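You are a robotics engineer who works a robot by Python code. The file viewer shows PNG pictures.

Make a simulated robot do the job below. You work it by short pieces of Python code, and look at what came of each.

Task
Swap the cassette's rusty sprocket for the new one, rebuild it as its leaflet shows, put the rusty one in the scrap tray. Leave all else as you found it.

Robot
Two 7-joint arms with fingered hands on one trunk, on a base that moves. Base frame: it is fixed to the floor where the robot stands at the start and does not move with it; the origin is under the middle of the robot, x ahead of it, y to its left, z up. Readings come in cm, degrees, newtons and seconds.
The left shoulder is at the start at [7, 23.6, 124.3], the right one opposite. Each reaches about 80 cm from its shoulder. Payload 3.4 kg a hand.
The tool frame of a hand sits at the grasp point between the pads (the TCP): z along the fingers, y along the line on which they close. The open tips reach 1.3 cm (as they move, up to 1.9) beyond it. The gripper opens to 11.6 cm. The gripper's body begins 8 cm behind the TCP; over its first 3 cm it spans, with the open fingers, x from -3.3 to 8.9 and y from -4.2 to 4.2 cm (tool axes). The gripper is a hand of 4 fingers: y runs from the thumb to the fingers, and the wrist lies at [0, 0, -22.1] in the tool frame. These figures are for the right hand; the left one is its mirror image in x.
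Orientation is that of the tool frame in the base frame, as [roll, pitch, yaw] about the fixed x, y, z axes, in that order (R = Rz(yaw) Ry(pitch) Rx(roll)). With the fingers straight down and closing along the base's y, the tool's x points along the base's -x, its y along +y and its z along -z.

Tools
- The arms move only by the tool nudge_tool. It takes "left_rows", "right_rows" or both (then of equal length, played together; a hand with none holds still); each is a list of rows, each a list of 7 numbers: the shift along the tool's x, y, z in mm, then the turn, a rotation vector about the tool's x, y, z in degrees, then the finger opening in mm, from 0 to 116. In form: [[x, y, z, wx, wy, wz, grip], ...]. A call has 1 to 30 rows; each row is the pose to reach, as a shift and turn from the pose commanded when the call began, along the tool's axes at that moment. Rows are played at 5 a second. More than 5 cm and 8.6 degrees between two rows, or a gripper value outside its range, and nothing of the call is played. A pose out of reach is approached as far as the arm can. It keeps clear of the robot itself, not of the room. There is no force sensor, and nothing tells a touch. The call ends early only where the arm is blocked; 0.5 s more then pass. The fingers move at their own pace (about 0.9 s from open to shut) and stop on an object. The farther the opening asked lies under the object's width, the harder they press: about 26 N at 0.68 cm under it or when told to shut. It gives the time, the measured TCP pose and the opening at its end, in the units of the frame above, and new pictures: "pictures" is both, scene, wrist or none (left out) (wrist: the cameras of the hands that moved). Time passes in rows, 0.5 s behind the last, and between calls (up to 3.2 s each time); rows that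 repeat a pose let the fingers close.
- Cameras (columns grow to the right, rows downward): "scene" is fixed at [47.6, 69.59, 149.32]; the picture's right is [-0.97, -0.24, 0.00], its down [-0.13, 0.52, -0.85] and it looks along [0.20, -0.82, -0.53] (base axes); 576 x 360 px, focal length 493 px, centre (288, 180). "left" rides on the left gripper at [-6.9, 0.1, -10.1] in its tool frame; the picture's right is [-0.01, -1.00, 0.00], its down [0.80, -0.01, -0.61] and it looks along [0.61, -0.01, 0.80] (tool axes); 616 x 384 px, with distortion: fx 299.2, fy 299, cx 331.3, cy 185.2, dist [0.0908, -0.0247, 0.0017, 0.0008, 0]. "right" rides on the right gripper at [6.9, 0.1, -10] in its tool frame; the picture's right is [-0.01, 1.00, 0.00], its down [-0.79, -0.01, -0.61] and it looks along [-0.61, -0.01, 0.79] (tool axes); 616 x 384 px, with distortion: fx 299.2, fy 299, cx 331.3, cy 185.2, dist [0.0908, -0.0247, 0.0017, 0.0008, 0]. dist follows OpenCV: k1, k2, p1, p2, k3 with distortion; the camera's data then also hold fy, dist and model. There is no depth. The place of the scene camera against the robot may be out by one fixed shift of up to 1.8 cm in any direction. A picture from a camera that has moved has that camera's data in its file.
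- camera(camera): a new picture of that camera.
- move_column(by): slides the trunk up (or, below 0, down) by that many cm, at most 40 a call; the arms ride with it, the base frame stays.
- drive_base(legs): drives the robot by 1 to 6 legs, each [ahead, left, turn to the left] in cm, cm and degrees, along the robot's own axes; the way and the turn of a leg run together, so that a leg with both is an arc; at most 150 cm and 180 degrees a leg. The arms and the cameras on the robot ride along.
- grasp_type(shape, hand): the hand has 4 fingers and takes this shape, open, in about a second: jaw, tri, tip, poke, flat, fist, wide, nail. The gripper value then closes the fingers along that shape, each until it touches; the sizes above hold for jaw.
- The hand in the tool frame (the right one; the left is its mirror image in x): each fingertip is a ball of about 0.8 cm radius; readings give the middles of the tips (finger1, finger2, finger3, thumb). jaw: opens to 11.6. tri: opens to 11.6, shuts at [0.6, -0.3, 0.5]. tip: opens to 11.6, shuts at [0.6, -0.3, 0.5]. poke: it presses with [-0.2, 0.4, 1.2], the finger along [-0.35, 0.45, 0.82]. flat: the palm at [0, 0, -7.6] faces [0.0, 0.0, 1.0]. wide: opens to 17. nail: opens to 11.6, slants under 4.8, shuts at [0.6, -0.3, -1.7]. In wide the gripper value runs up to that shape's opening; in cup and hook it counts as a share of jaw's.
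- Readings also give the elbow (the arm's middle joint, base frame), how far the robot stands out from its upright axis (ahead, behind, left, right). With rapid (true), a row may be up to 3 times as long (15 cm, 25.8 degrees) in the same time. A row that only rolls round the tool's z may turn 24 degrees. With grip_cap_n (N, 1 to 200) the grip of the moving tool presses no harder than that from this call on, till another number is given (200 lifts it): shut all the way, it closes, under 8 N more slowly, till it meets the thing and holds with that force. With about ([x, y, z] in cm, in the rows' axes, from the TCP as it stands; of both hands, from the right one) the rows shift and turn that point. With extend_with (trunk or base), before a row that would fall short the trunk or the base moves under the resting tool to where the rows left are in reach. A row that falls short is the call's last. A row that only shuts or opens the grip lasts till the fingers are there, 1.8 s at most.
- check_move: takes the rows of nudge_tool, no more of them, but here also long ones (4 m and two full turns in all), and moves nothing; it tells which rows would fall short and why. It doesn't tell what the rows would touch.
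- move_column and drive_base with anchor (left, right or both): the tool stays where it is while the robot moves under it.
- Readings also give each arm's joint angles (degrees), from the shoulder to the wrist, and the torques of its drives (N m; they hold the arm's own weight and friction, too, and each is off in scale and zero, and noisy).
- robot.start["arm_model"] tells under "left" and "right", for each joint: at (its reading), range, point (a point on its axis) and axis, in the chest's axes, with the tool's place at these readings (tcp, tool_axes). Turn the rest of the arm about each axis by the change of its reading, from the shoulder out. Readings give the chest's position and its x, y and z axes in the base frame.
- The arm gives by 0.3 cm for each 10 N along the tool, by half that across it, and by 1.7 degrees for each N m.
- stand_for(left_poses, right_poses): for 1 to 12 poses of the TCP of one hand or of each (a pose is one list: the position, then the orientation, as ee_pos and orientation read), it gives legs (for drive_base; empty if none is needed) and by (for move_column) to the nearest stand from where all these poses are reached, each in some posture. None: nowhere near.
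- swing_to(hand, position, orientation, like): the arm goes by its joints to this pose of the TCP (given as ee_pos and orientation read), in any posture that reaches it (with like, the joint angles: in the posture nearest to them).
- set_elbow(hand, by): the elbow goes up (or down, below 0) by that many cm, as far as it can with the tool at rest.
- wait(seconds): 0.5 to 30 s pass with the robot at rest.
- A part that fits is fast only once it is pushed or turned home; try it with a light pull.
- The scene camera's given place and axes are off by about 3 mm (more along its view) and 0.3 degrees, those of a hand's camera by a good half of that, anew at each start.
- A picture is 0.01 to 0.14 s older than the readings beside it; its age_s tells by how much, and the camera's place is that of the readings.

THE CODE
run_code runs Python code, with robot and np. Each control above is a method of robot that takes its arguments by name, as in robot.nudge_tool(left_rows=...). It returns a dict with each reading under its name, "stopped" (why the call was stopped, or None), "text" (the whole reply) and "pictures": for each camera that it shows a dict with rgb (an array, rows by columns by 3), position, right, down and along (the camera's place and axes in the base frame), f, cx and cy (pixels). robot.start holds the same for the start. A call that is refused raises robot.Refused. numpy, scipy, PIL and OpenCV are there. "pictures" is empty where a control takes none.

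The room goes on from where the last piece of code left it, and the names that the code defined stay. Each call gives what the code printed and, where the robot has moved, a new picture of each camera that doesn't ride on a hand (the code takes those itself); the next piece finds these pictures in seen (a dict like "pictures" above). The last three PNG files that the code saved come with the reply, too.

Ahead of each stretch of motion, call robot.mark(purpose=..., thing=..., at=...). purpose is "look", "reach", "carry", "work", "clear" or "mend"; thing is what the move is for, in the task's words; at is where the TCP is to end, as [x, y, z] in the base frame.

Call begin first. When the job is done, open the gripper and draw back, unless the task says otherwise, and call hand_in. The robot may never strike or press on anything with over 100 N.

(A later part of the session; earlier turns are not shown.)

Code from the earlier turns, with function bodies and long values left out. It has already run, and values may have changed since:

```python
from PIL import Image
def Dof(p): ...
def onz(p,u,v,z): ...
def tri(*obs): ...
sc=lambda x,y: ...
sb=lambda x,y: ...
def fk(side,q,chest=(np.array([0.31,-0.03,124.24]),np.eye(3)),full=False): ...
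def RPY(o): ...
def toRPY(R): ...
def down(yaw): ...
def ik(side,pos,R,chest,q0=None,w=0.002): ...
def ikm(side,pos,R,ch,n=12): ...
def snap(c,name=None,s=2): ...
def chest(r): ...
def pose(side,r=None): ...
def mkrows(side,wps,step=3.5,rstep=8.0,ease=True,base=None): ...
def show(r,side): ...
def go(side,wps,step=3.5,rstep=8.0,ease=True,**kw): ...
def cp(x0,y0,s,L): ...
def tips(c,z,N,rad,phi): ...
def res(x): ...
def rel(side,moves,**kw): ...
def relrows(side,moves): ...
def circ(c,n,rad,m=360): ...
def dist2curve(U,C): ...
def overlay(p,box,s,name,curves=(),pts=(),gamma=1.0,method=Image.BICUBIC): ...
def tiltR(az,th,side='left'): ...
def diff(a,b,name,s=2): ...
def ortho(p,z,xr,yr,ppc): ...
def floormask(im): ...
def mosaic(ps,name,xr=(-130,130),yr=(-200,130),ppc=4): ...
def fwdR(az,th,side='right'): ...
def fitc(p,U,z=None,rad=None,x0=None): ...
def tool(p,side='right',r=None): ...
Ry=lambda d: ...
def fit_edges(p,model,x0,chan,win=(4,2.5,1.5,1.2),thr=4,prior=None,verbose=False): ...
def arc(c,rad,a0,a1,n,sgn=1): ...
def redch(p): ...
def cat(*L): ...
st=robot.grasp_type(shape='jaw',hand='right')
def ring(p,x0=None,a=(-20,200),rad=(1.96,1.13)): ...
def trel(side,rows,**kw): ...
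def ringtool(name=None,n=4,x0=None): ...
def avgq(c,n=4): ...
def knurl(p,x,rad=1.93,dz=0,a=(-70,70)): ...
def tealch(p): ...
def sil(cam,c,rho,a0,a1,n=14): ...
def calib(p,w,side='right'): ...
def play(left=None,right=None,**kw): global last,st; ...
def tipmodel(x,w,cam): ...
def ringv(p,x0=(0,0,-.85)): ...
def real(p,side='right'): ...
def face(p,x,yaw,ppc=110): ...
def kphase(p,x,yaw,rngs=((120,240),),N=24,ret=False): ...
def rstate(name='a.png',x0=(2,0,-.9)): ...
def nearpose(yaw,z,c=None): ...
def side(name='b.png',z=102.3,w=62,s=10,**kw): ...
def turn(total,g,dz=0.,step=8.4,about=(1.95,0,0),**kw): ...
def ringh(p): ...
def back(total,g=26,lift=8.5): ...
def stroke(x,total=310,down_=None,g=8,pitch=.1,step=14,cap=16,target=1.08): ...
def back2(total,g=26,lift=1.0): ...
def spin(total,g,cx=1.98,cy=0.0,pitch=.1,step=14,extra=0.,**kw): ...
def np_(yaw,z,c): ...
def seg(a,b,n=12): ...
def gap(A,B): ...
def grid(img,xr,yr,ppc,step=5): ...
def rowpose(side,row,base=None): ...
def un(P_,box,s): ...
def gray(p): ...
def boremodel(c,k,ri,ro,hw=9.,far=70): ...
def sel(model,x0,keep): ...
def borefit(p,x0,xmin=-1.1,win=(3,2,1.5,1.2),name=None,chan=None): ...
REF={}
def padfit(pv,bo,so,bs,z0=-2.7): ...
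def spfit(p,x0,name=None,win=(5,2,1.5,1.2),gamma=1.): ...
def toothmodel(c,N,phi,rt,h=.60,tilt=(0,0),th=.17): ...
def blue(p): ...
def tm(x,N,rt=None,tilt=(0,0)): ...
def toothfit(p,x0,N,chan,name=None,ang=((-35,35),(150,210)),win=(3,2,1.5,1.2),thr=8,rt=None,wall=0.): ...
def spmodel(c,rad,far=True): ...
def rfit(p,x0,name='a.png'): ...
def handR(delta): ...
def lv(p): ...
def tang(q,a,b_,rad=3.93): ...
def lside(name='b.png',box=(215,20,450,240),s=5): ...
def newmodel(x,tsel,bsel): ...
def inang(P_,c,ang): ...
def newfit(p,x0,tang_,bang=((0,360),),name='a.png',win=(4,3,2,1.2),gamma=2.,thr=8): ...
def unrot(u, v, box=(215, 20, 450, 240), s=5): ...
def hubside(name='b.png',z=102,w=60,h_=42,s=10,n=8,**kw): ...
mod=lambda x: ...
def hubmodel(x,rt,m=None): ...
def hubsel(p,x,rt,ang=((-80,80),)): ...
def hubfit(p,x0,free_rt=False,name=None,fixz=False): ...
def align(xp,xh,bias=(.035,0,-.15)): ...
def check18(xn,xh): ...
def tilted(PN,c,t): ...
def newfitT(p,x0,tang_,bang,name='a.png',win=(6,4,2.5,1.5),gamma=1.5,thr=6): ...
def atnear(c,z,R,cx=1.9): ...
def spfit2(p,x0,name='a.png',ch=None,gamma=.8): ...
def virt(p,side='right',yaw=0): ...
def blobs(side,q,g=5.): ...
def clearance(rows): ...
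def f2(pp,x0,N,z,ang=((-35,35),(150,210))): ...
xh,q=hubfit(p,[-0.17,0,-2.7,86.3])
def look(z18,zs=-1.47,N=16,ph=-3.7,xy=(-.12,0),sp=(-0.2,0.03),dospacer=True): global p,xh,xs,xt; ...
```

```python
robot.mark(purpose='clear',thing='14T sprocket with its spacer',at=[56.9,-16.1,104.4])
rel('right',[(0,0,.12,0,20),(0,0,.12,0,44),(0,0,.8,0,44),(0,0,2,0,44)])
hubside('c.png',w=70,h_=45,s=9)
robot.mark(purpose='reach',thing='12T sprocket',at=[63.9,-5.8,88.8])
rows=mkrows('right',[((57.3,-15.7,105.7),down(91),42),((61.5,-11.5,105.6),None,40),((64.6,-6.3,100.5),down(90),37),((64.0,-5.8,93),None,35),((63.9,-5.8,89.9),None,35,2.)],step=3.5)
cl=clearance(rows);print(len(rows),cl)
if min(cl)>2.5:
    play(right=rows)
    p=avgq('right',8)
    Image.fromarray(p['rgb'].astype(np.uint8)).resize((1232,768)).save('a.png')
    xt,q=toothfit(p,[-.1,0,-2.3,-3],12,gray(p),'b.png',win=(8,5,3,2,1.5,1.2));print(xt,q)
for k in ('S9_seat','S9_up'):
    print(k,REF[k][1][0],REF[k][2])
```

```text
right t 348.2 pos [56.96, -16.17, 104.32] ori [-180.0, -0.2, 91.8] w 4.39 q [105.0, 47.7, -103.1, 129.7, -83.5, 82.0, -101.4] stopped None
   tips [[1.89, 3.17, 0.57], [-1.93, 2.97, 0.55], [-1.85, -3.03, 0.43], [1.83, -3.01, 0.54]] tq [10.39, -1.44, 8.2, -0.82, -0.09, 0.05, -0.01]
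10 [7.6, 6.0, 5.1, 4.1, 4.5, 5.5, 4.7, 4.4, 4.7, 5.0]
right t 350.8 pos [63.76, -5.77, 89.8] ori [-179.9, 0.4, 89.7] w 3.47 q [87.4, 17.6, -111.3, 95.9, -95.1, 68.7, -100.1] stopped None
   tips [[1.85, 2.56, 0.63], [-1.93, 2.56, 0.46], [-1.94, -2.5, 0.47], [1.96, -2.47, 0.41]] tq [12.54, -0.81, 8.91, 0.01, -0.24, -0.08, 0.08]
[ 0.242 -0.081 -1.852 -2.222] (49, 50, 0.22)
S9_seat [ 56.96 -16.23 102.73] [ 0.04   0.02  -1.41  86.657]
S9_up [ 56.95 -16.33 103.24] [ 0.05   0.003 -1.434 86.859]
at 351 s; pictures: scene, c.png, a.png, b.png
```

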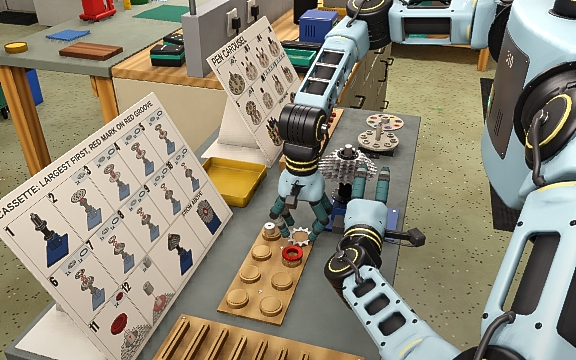

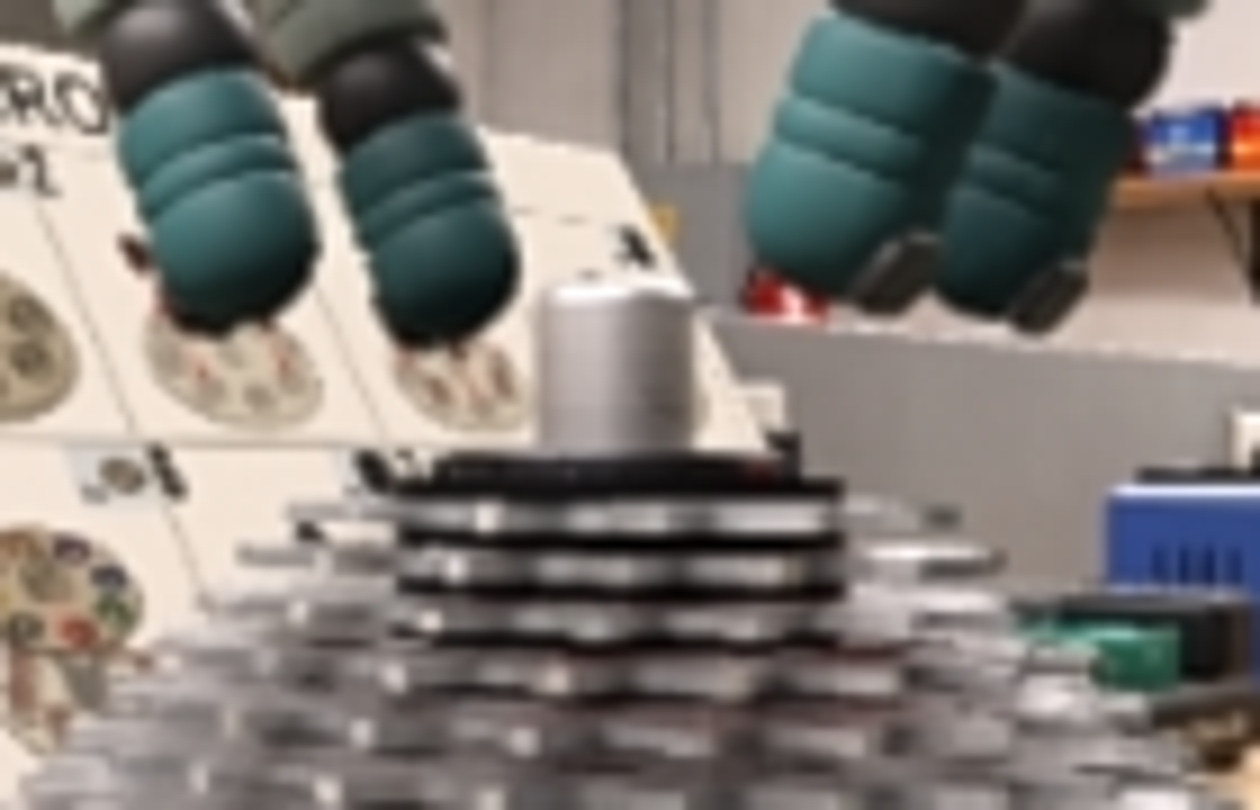

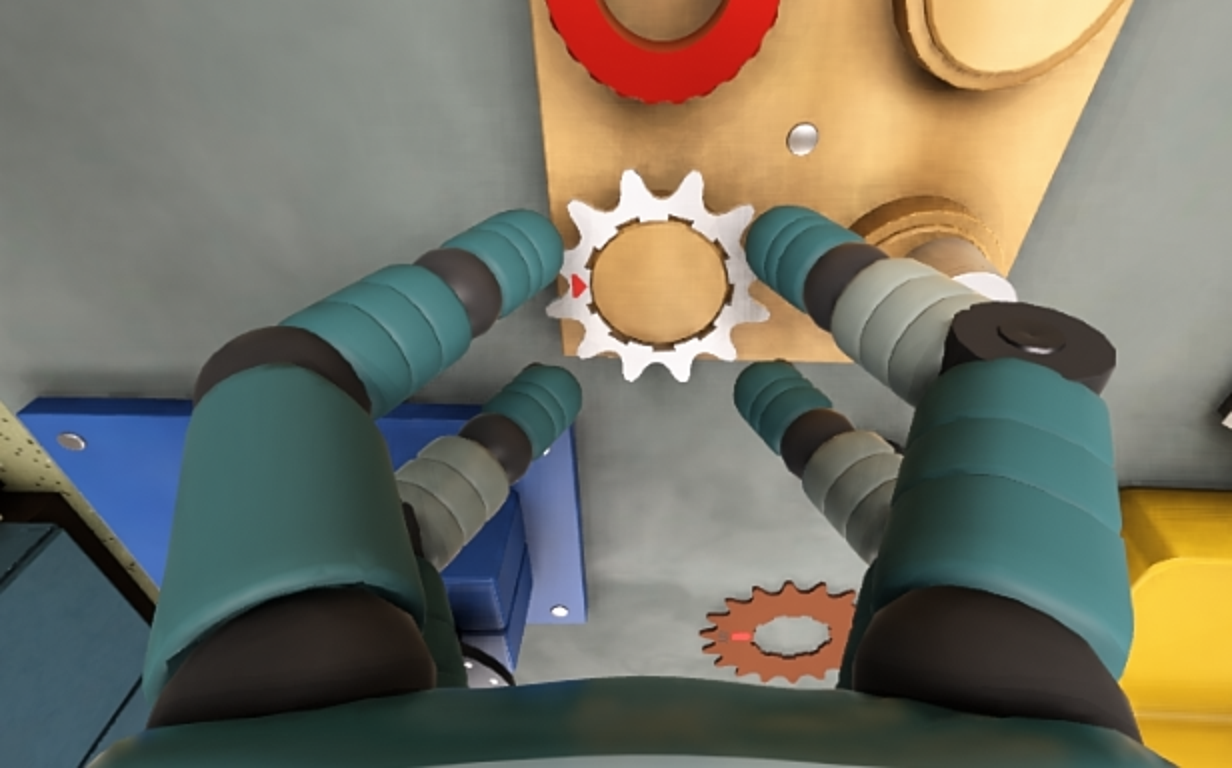

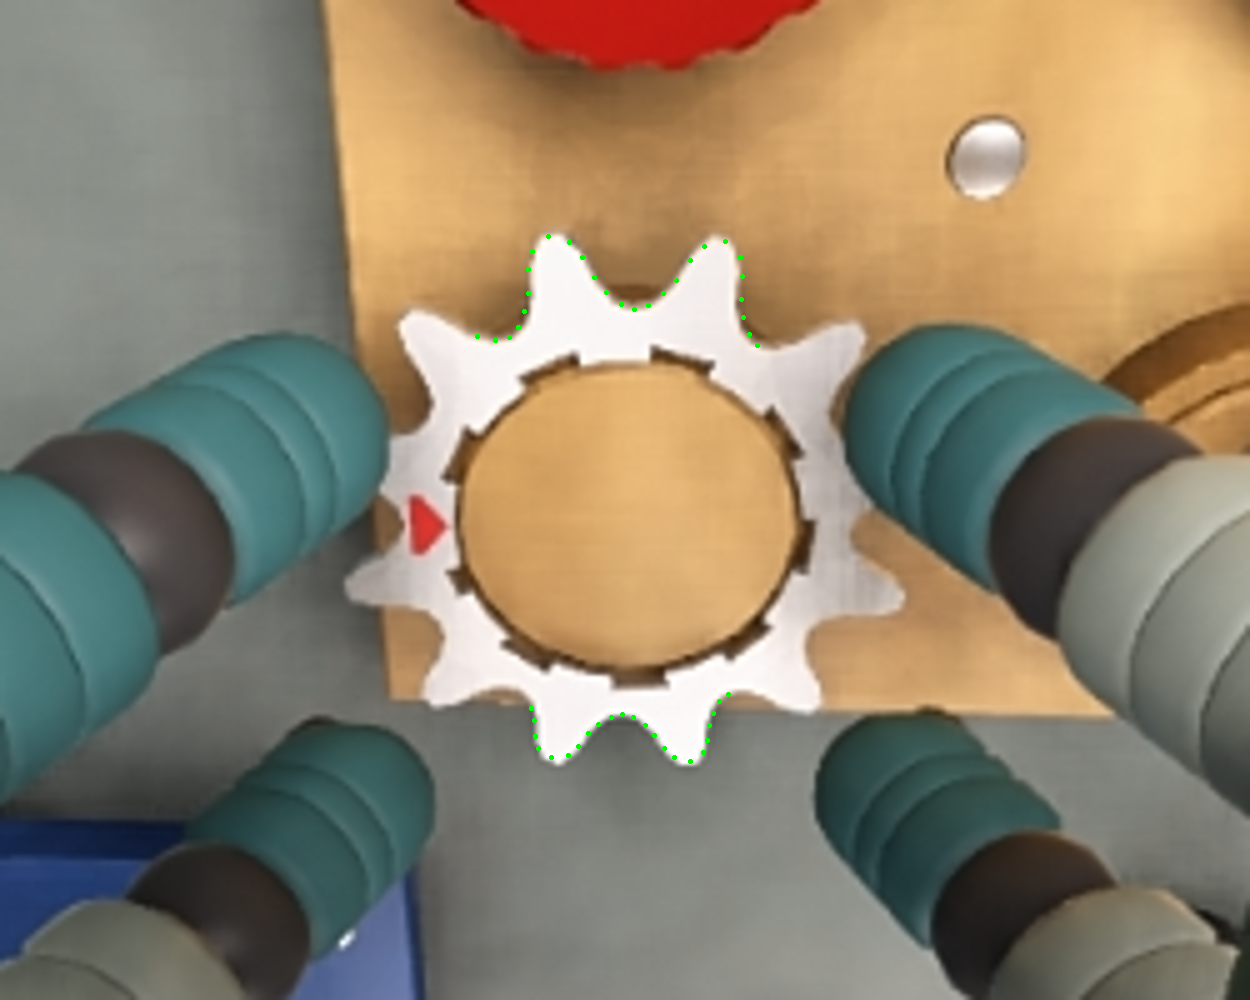

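```python
t,q=f2(p,[0,-.08,-2.28,-2.3],12,-2.28);print(t,q)
xb,q=borefit(p,[t[0],t[1],-2.28,87.7],name='a.png');print(xb,q)
dx=(t[0]+.02)*10;dy=-t[1]*10
if abs(dx)<3 and abs(dy)<3:
    trel('right',[[dx,dy,4,0,0,0,35],[dx,dy,8,0,0,0,35],[dx,dy,10.5,0,0,0,35]],grip_cap_n=12)
    p=avgq('right',8)
    print(toothfit(p,[0.1,0,-1.2,-2.3],12,gray(p),'b.png'),f2(p,[0,0,-1.38,-2.3],12,-1.38),borefit(p,[0,0,-1.4,87.7],name='c.png'))
```

```text
[ 0.076 -0.081 -2.043] (34, 51, 0.22)
[ 0.022 -0.074 -2.286 86.842] (84, 86, 0.29)
right t 351.8 pos [63.92, -5.74, 88.83] ori [-179.8, 0.5, 89.8] w 3.47 q [86.4, 17.0, -111.8, 94.5, -95.7, 67.9, -100.4] stopped None
   tips [[1.85, 2.56, 0.63], [-1.93, 2.56, 0.46], [-1.94, -2.5, 0.47], [1.96, -2.47, 0.41]] tq [12.31, -0.77, 8.26, 0.2, -0.21, -0.1, 0.13]
(array([ 0.041,  0.076, -1.11 , -1.823]), (50, 51, 0.19)) (array([-0.071,  0.073, -1.644]), (38, 51, 0.21)) (array([-0.107,  0.082, -1.363, 87.117]), (86, 86, 0.17))
at 352 s; pictures: scene, a.png, b.png, c.png
```

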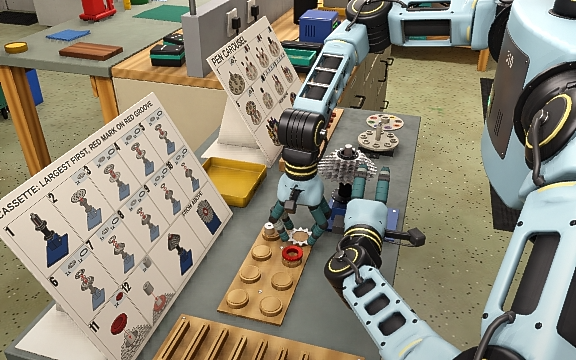

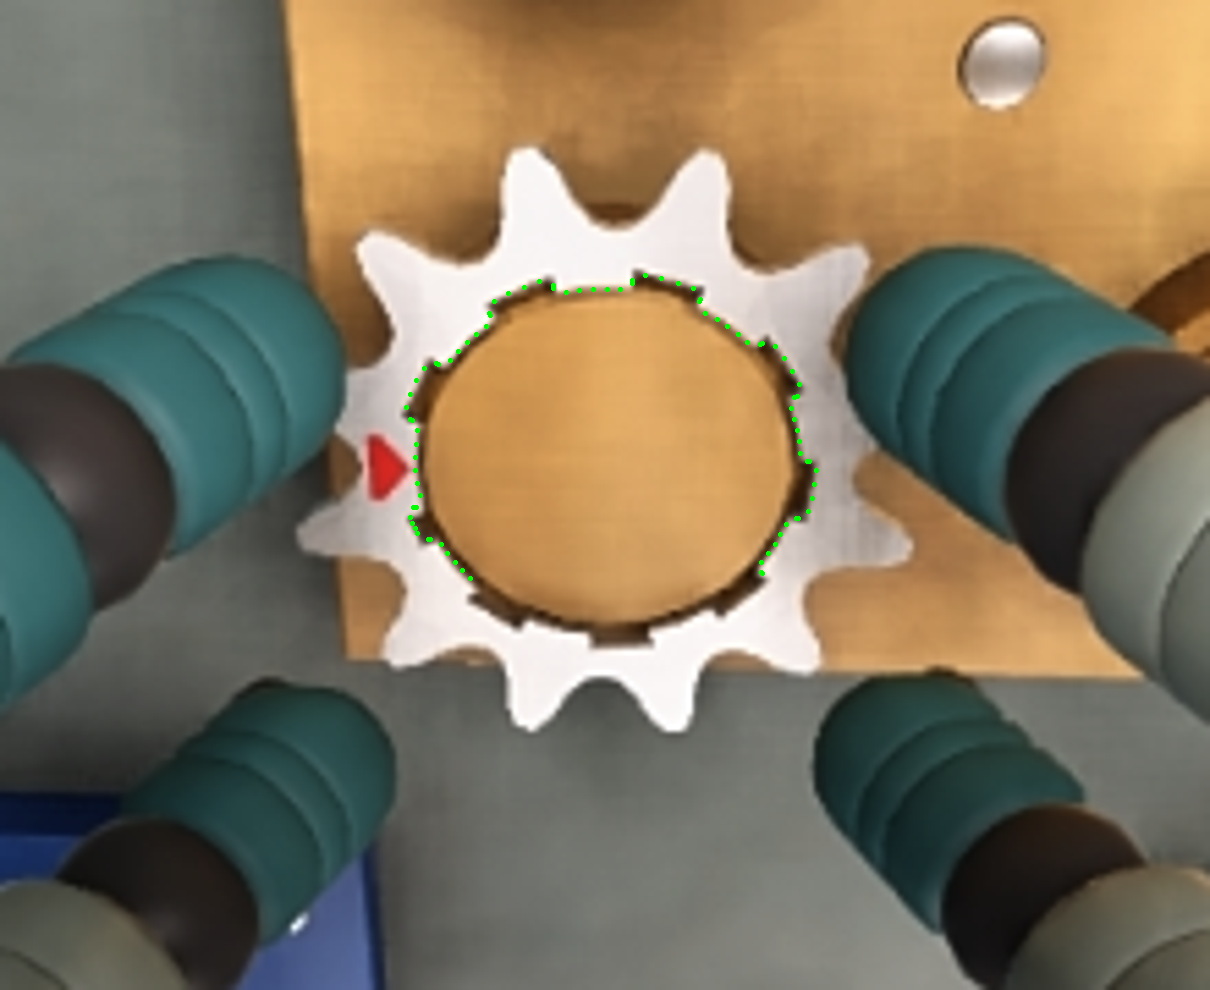

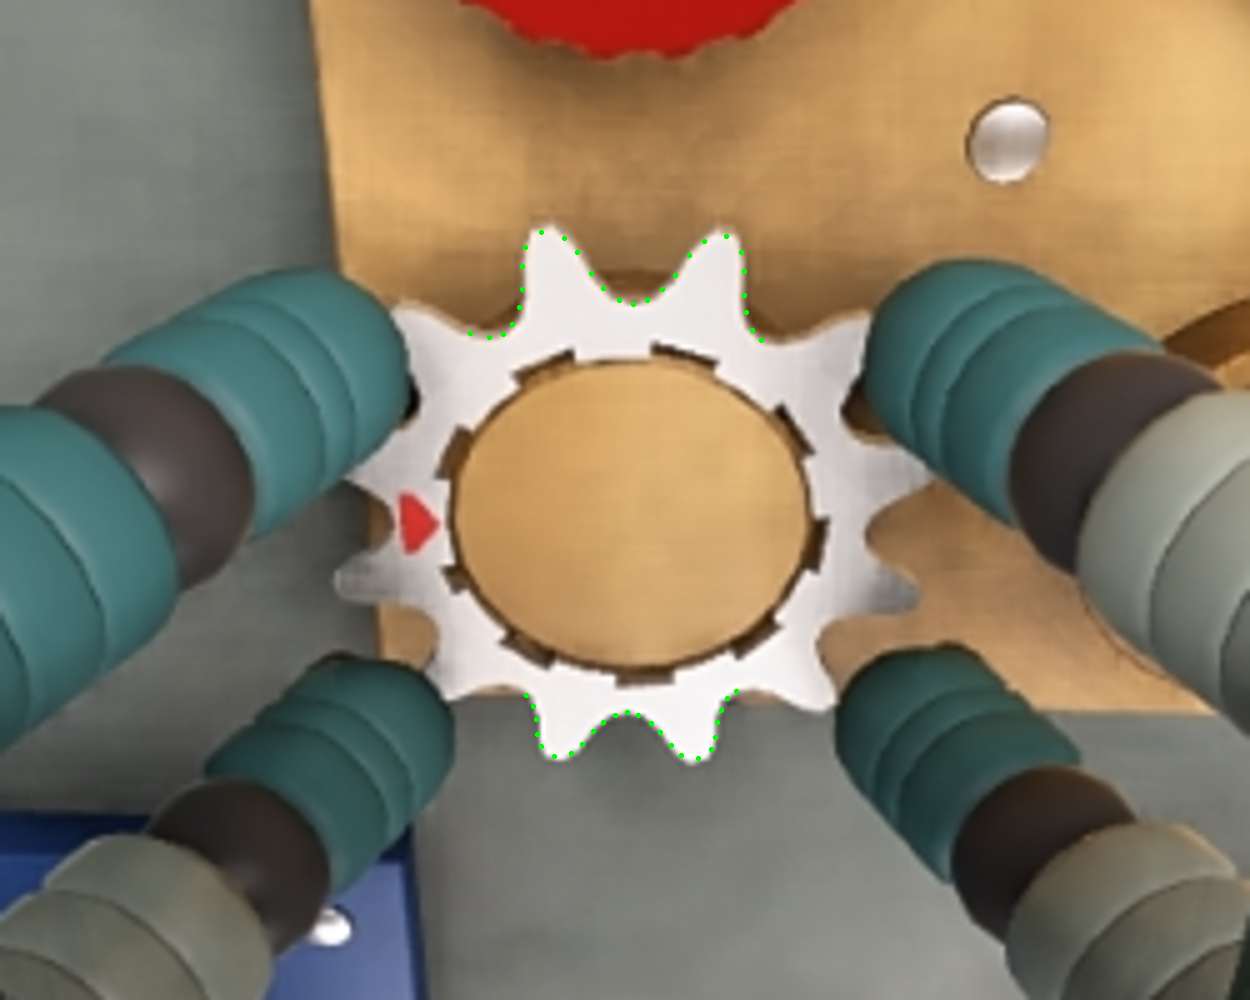

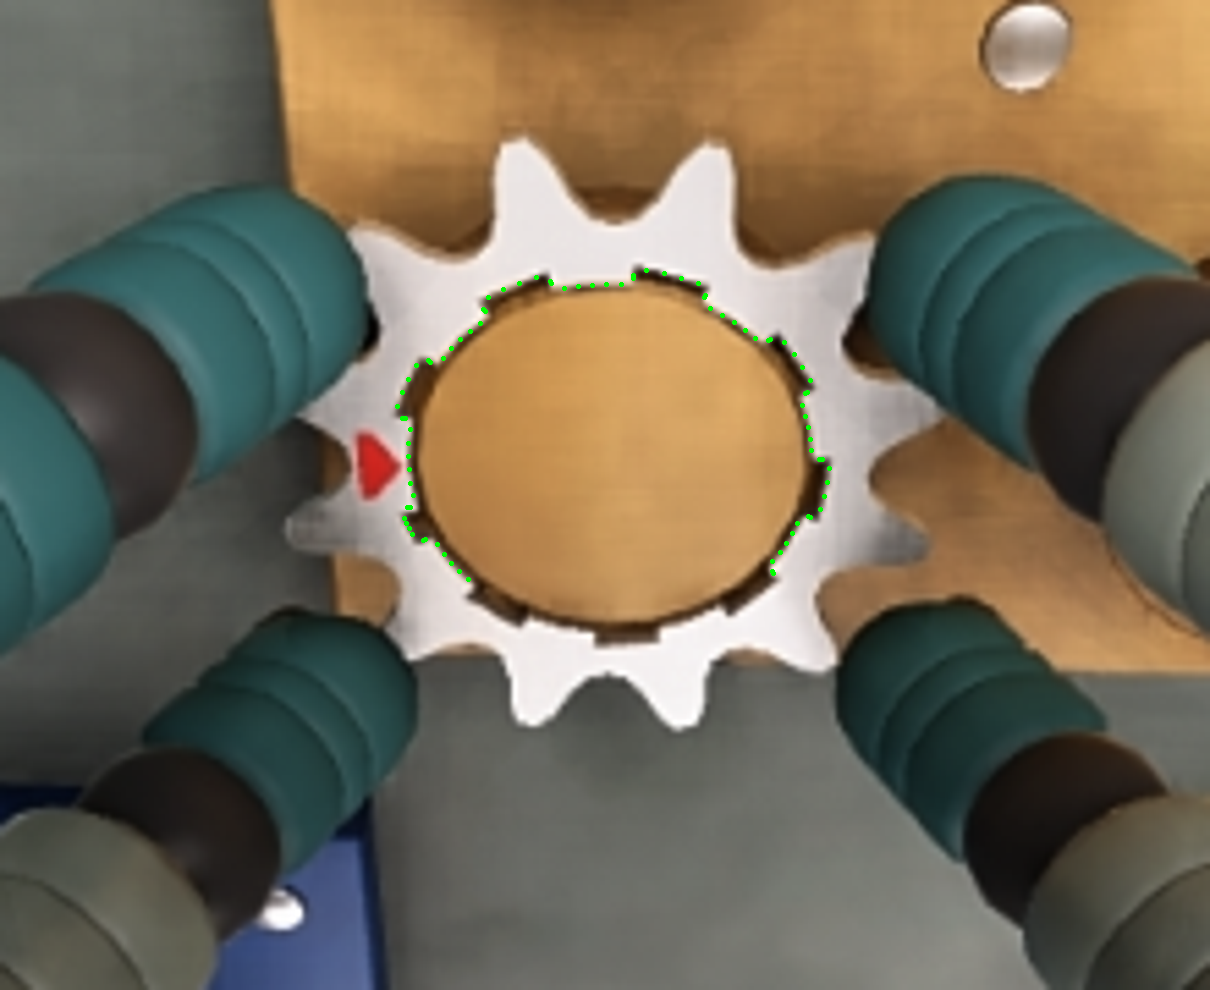

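```python
trel('right',[[-0.5,-0.6,0.8,0,0,0,35],[-0.5,-0.6,0.8,0,0,0,12],[-0.5,-0.6,0.8,0,0,0,12]],grip_cap_n=12)
p=avgq('right',6)
xb,q=borefit(p,[-0.05,0.03,-1.4,87.1],name='a.png');print(xb,q)
tp=np.array(st['right_fingertips']);print(np.abs(tp[:,1]))
if xb[2]>-1.5 and np.abs(tp[:,1]).max()<2.3 and np.abs(tp[:,1]).min()>1.6:
    robot.mark(purpose='carry',thing='12T sprocket',at=[56.9,-16.1,102.8])
    rel('right',[(0,0,.2,0,12),(0,0,.6,0,12),(0,0,1.2,0,12),(0,0,1.8,0,12)])
    p=avgq('right',6)
    xb,q=borefit(p,xb,name='b.png');print(xb,q)
for k,z in (('S9_seat',-2.69),('S9_up',-3.2)):
    pp=REF[k][0];t=borefit(pp,REF[k][2])[0]
    h=hubfit(pp,[0,0.03,z,87.4])[0]
    print(k,h,t,np.round(h-t,3))
```

```text
right t 353.2 pos [63.89, -5.79, 88.85] ori [-180.0, 0.5, 89.8] w 2.93 q [86.4, 17.1, -111.8, 94.7, -95.9, 67.8, -100.3] stopped None
   tips [[1.92, 2.11, 0.42], [-1.93, 2.07, 0.38], [-1.86, -2.1, 0.4], [1.87, -2.2, 0.36]] tq [11.51, -0.6, 7.02, 0.23, 0.01, 0.0, 0.01]
[-0.07   0.052 -1.388 86.775] (86, 86, 0.1)
[2.11 2.07 2.1  2.2 ]
right t 354.5 pos [63.86, -5.91, 90.43] ori [-179.8, 0.4, 89.7] w 2.93 q [88.1, 18.1, -110.7, 96.5, -94.5, 69.4, -100.2] stopped None
   tips [[1.92, 2.11, 0.42], [-1.93, 2.07, 0.38], [-1.87, -1.98, 0.43], [1.88, -2.13, 0.39]] tq [13.33, -0.98, 9.8, -0.05, -0.1, 0.01, 0.06]
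[-0.012  0.047 -1.328 83.022] (56, 86, 0.21)
S9_seat [-0.008  0.047 -2.73  87.595] [ 0.04   0.02  -1.41  86.667] [-0.048  0.027 -1.32   0.928]
S9_up [-0.041  0.075 -3.17  87.636] [ 0.05   0.003 -1.435 86.847] [-0.091  0.072 -1.734  0.789]
at 355 s; pictures: scene, a.png, b.png
```

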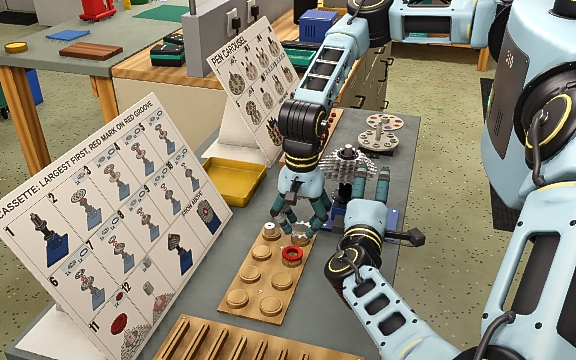

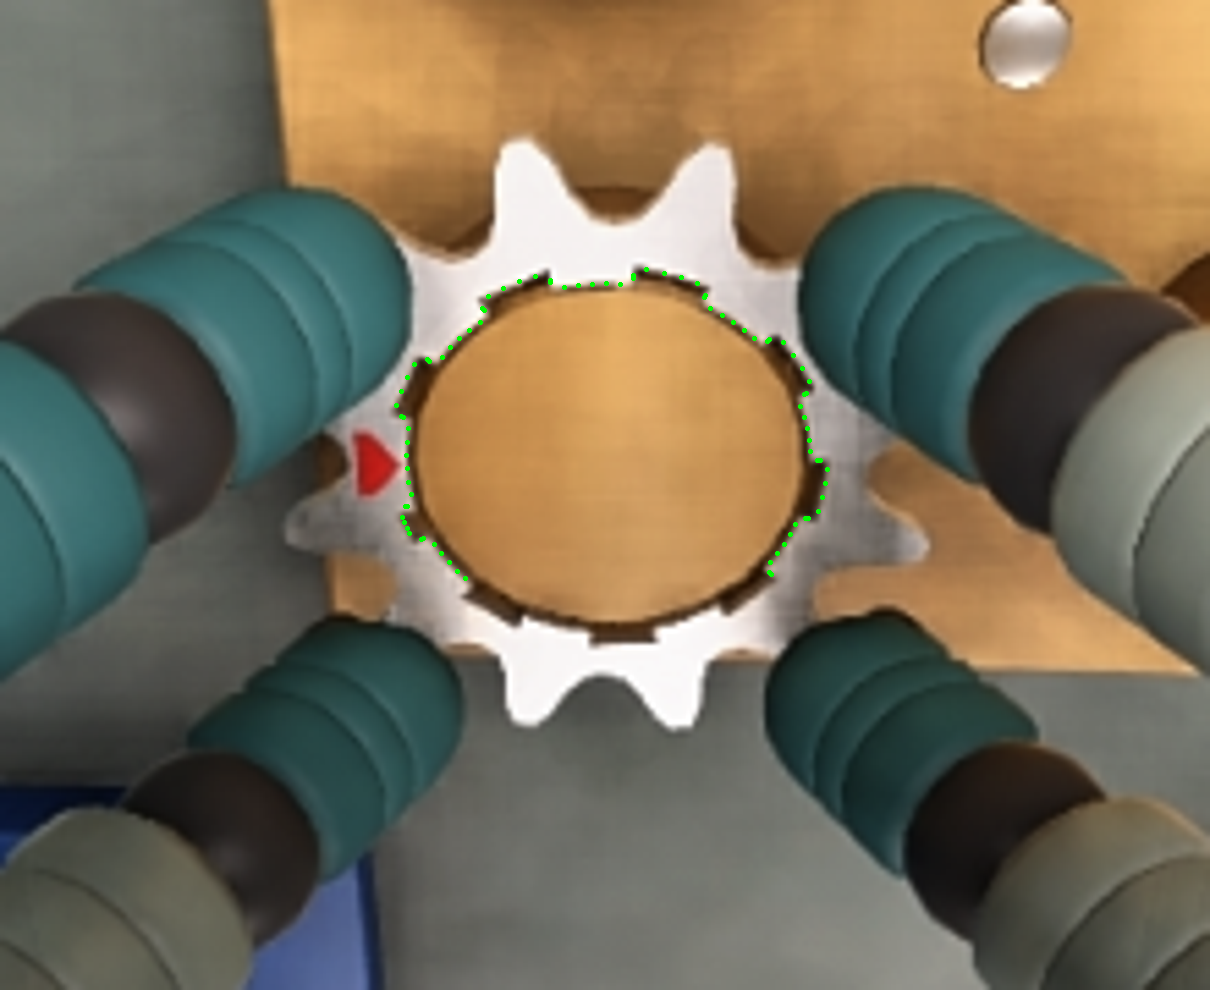

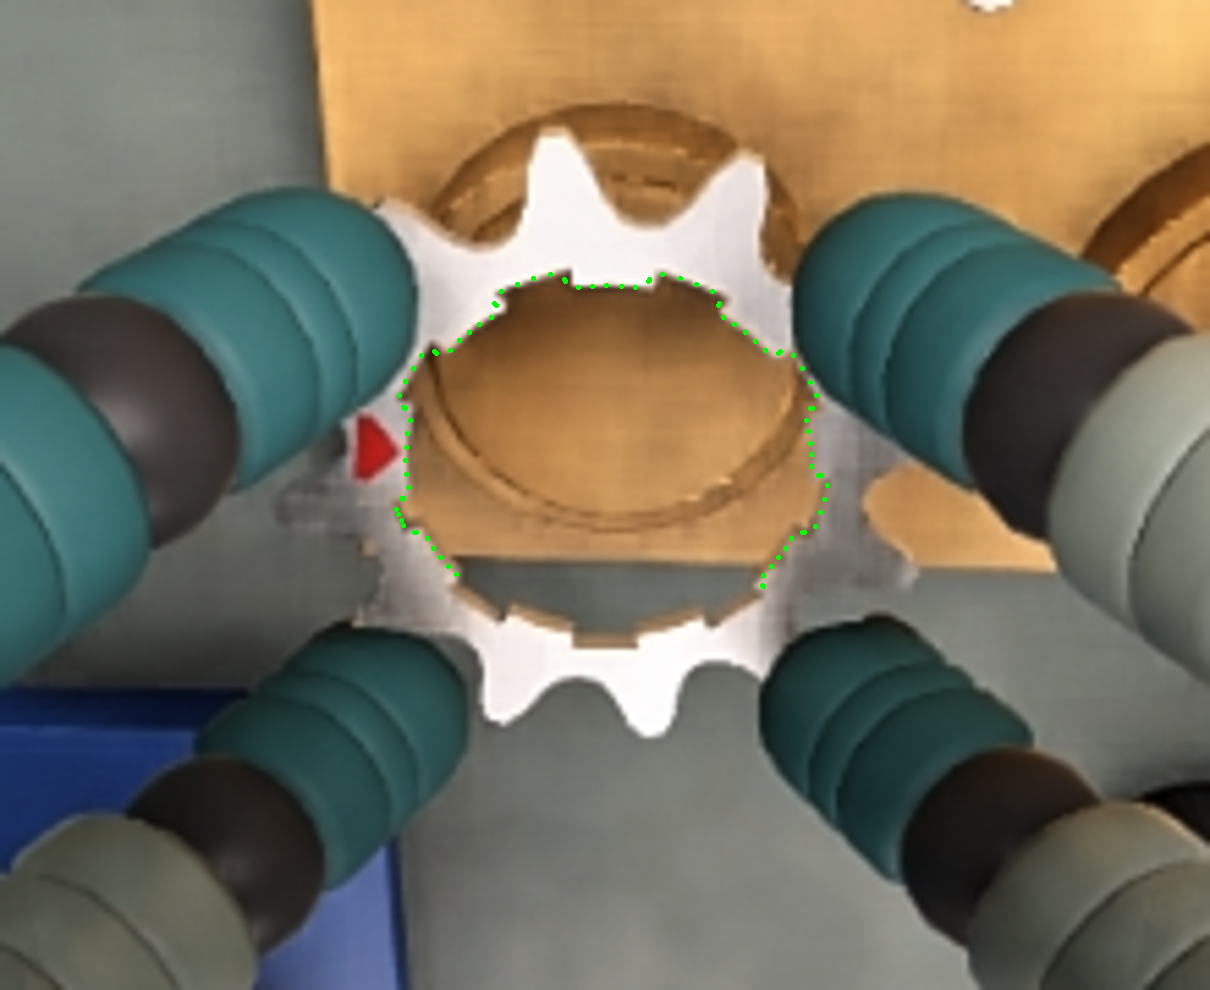

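```python
print('old pic',borefit(p,[-0.03,0.04,-1.38,81.5]),f2(p,[0,0,-1.38,-8],12,-1.38))
p=avgq('right',8)
xb,q=borefit(p,[-0.03,0.04,-1.38,81.5],name='a.png');print(xb,q)
print(toothfit(p,[0.1,0,-1.2,-8],12,gray(p),'b.png'),f2(p,[0,0,-1.38,-8],12,-1.38))
pp=REF['S9_up'][0];borefit(pp,REF['S9_up'][2],name='c.png')
```

```text
old pic (array([-0.018,  0.041, -1.338, 81.553]), (81, 86, 0.1)) (array([-0.001,  0.023, -7.208]), (35, 52, 0.31))
[-0.02   0.041 -1.341 81.557] (81, 86, 0.11)
(array([ 0.105,  0.038, -1.135, -7.657]), (48, 52, 0.3)) (array([ 0.01 ,  0.02 , -7.271]), (37, 52, 0.36))
at 355 s; pictures: a.png, b.png, c.png
```

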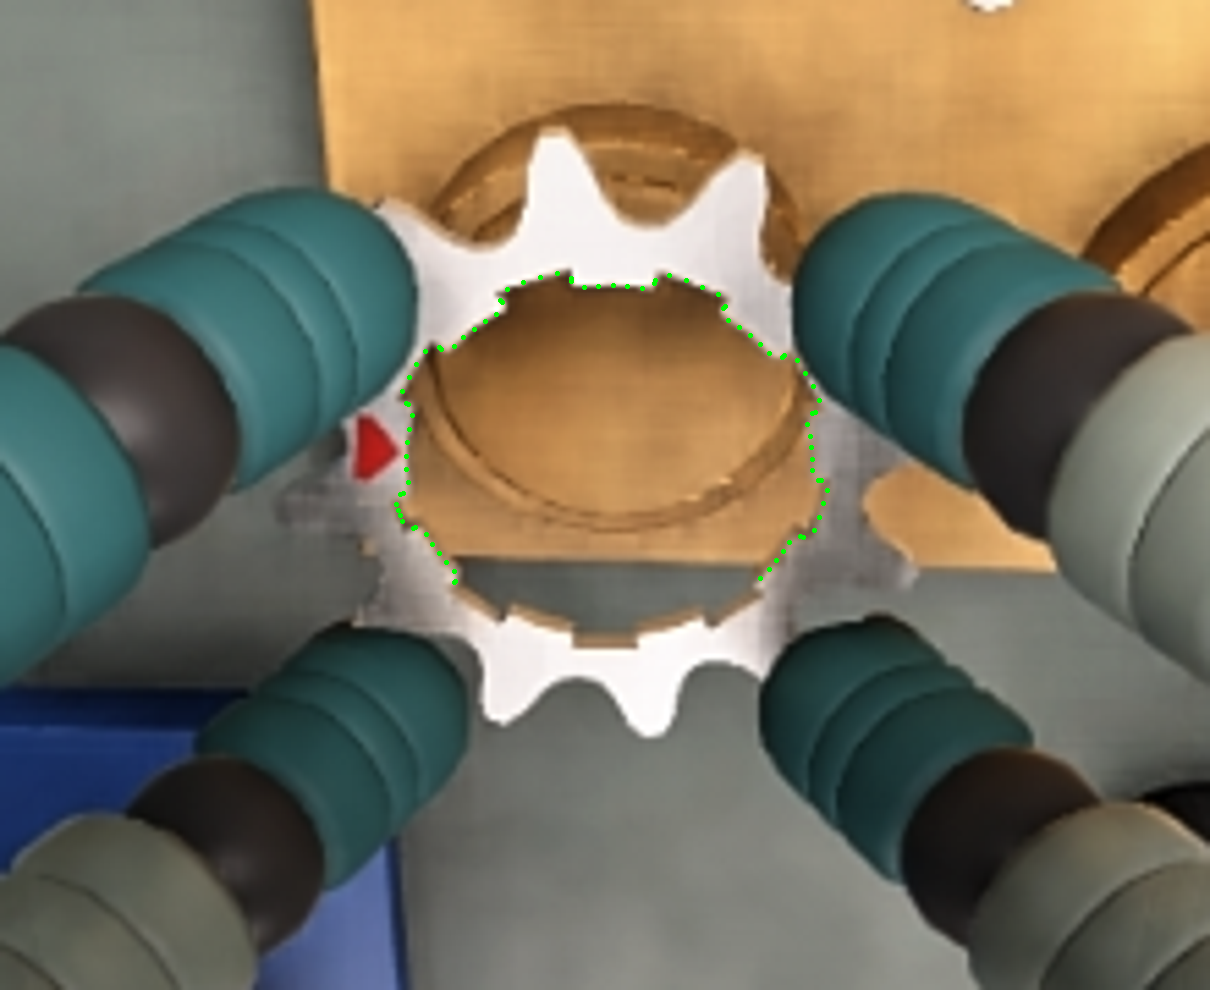

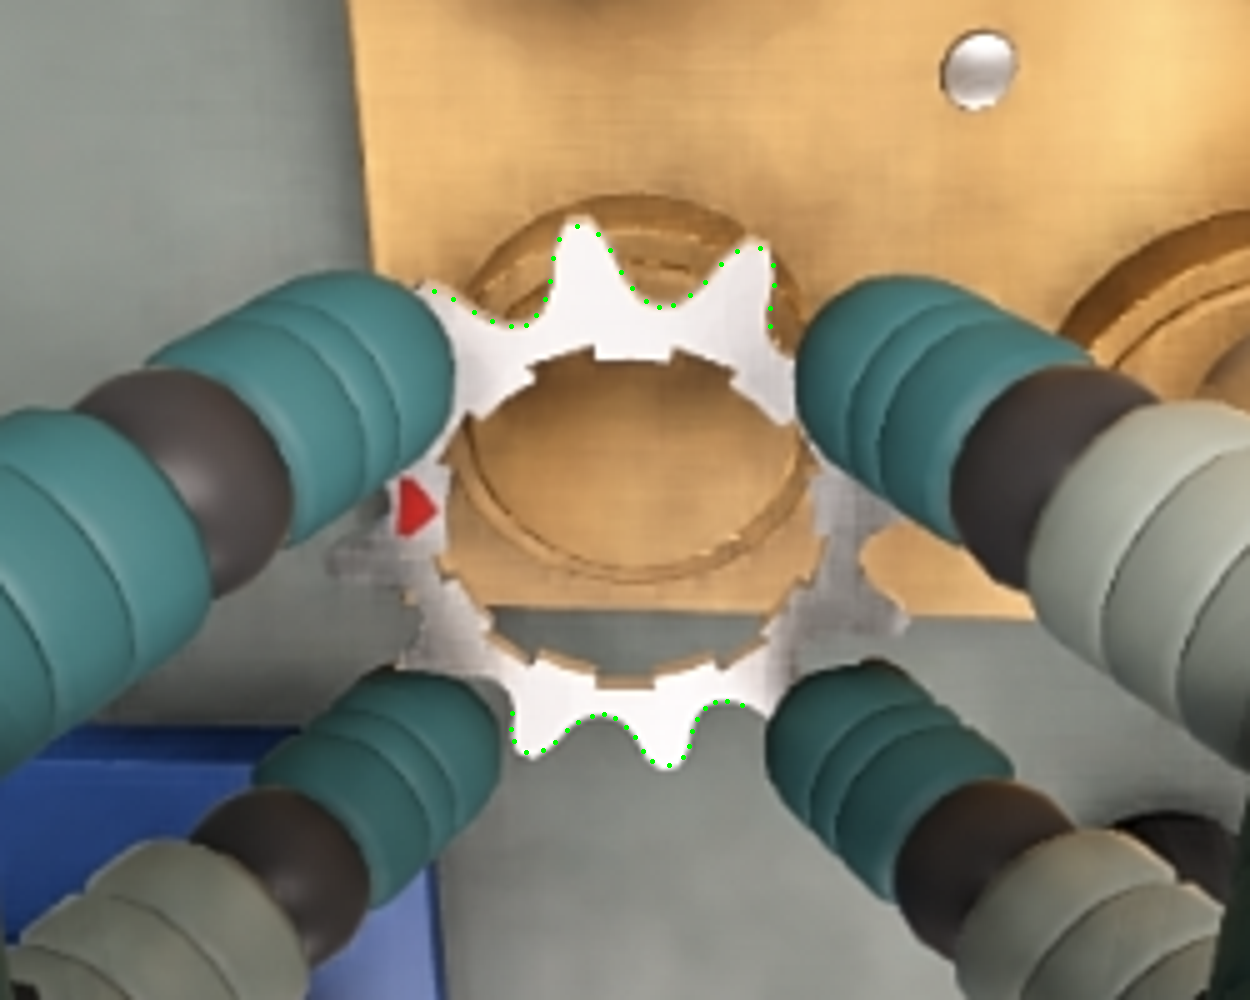

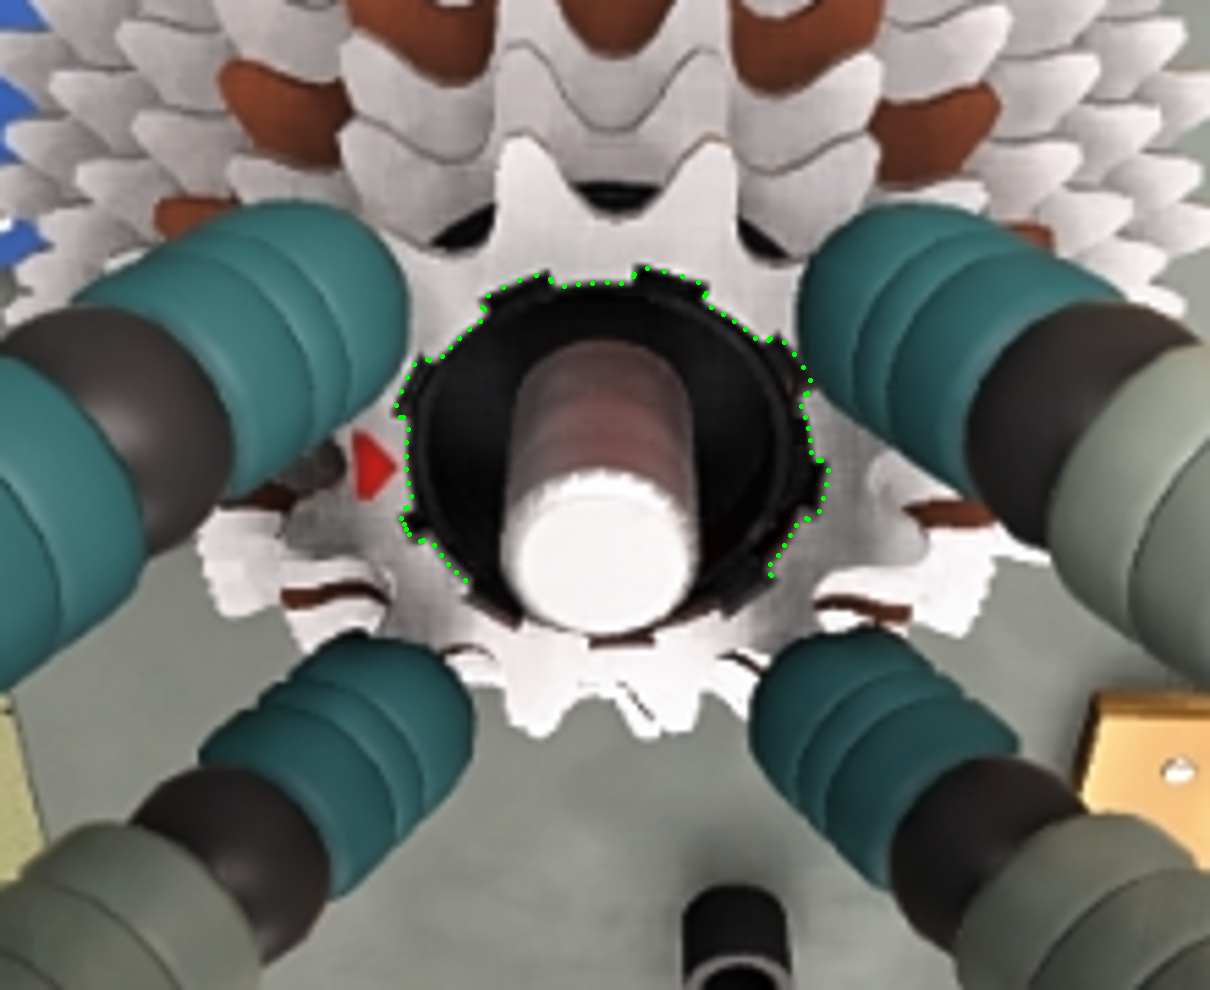

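```python
rows=mkrows('right',[((64.2,-5.9,93),down(90),12),((64.8,-6.4,100.5),None,None),((62.3,-11.6,105.6),down(92.5),None),((58.5,-15.2,106.2),down(95),None),((56.95,-16.17,105.7),None,None),((56.95,-16.17,103.45),None,None,1.2)],step=2.8)
cl=clearance(rows);print(len(rows),cl)
play(right=rows)
def look9(z18,x0):
    global p,xb,xh
    p=avgq('right',8)
    xb,q=borefit(p,x0,name='a.png');print('part',xb,q)
    xh,q=hubfit(p,[xb[0]-.05,xb[1],z18,xb[3]+.9],name='b.png');print('hub',xh,q)
    print('hub-part',np.round([xh[0]+.05-xb[0],xh[1]-.03-xb[1],xh[3]-.85-xb[3]],3),'seat in',round(xb[2]-1.32-xh[2],3))
    hubside('c.png',w=70,h_=45,s=9)
look9(-3.35,xb)
```

```text
12 [5.5, 5.6, 6.5, 6.2, 5.5, 5.7, 6.7, 7.1, 8.0, 8.4, 7.7, 7.2]
right t 357.3 pos [57.0, -16.12, 103.45] ori [179.8, -0.3, 95.0] w 2.93 q [104.4, 47.7, -103.7, 129.7, -84.6, 81.2, -104.5] stopped None
   tips [[1.92, 2.11, 0.42], [-1.93, 2.07, 0.38], [-1.87, -1.98, 0.43], [2.09, -2.17, 0.4]] tq [9.87, -1.38, 8.08, -0.22, -0.21, -0.11, 0.11]
part [-0.05   0.043 -1.408 81.348] (84, 86, 0.12)
hub [-0.131  0.129 -3.37  82.467] (69, 81, 0.35)
hub-part [-0.031  0.056  0.269] seat in 0.641
at 357 s; pictures: scene, a.png, b.png, c.png
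```

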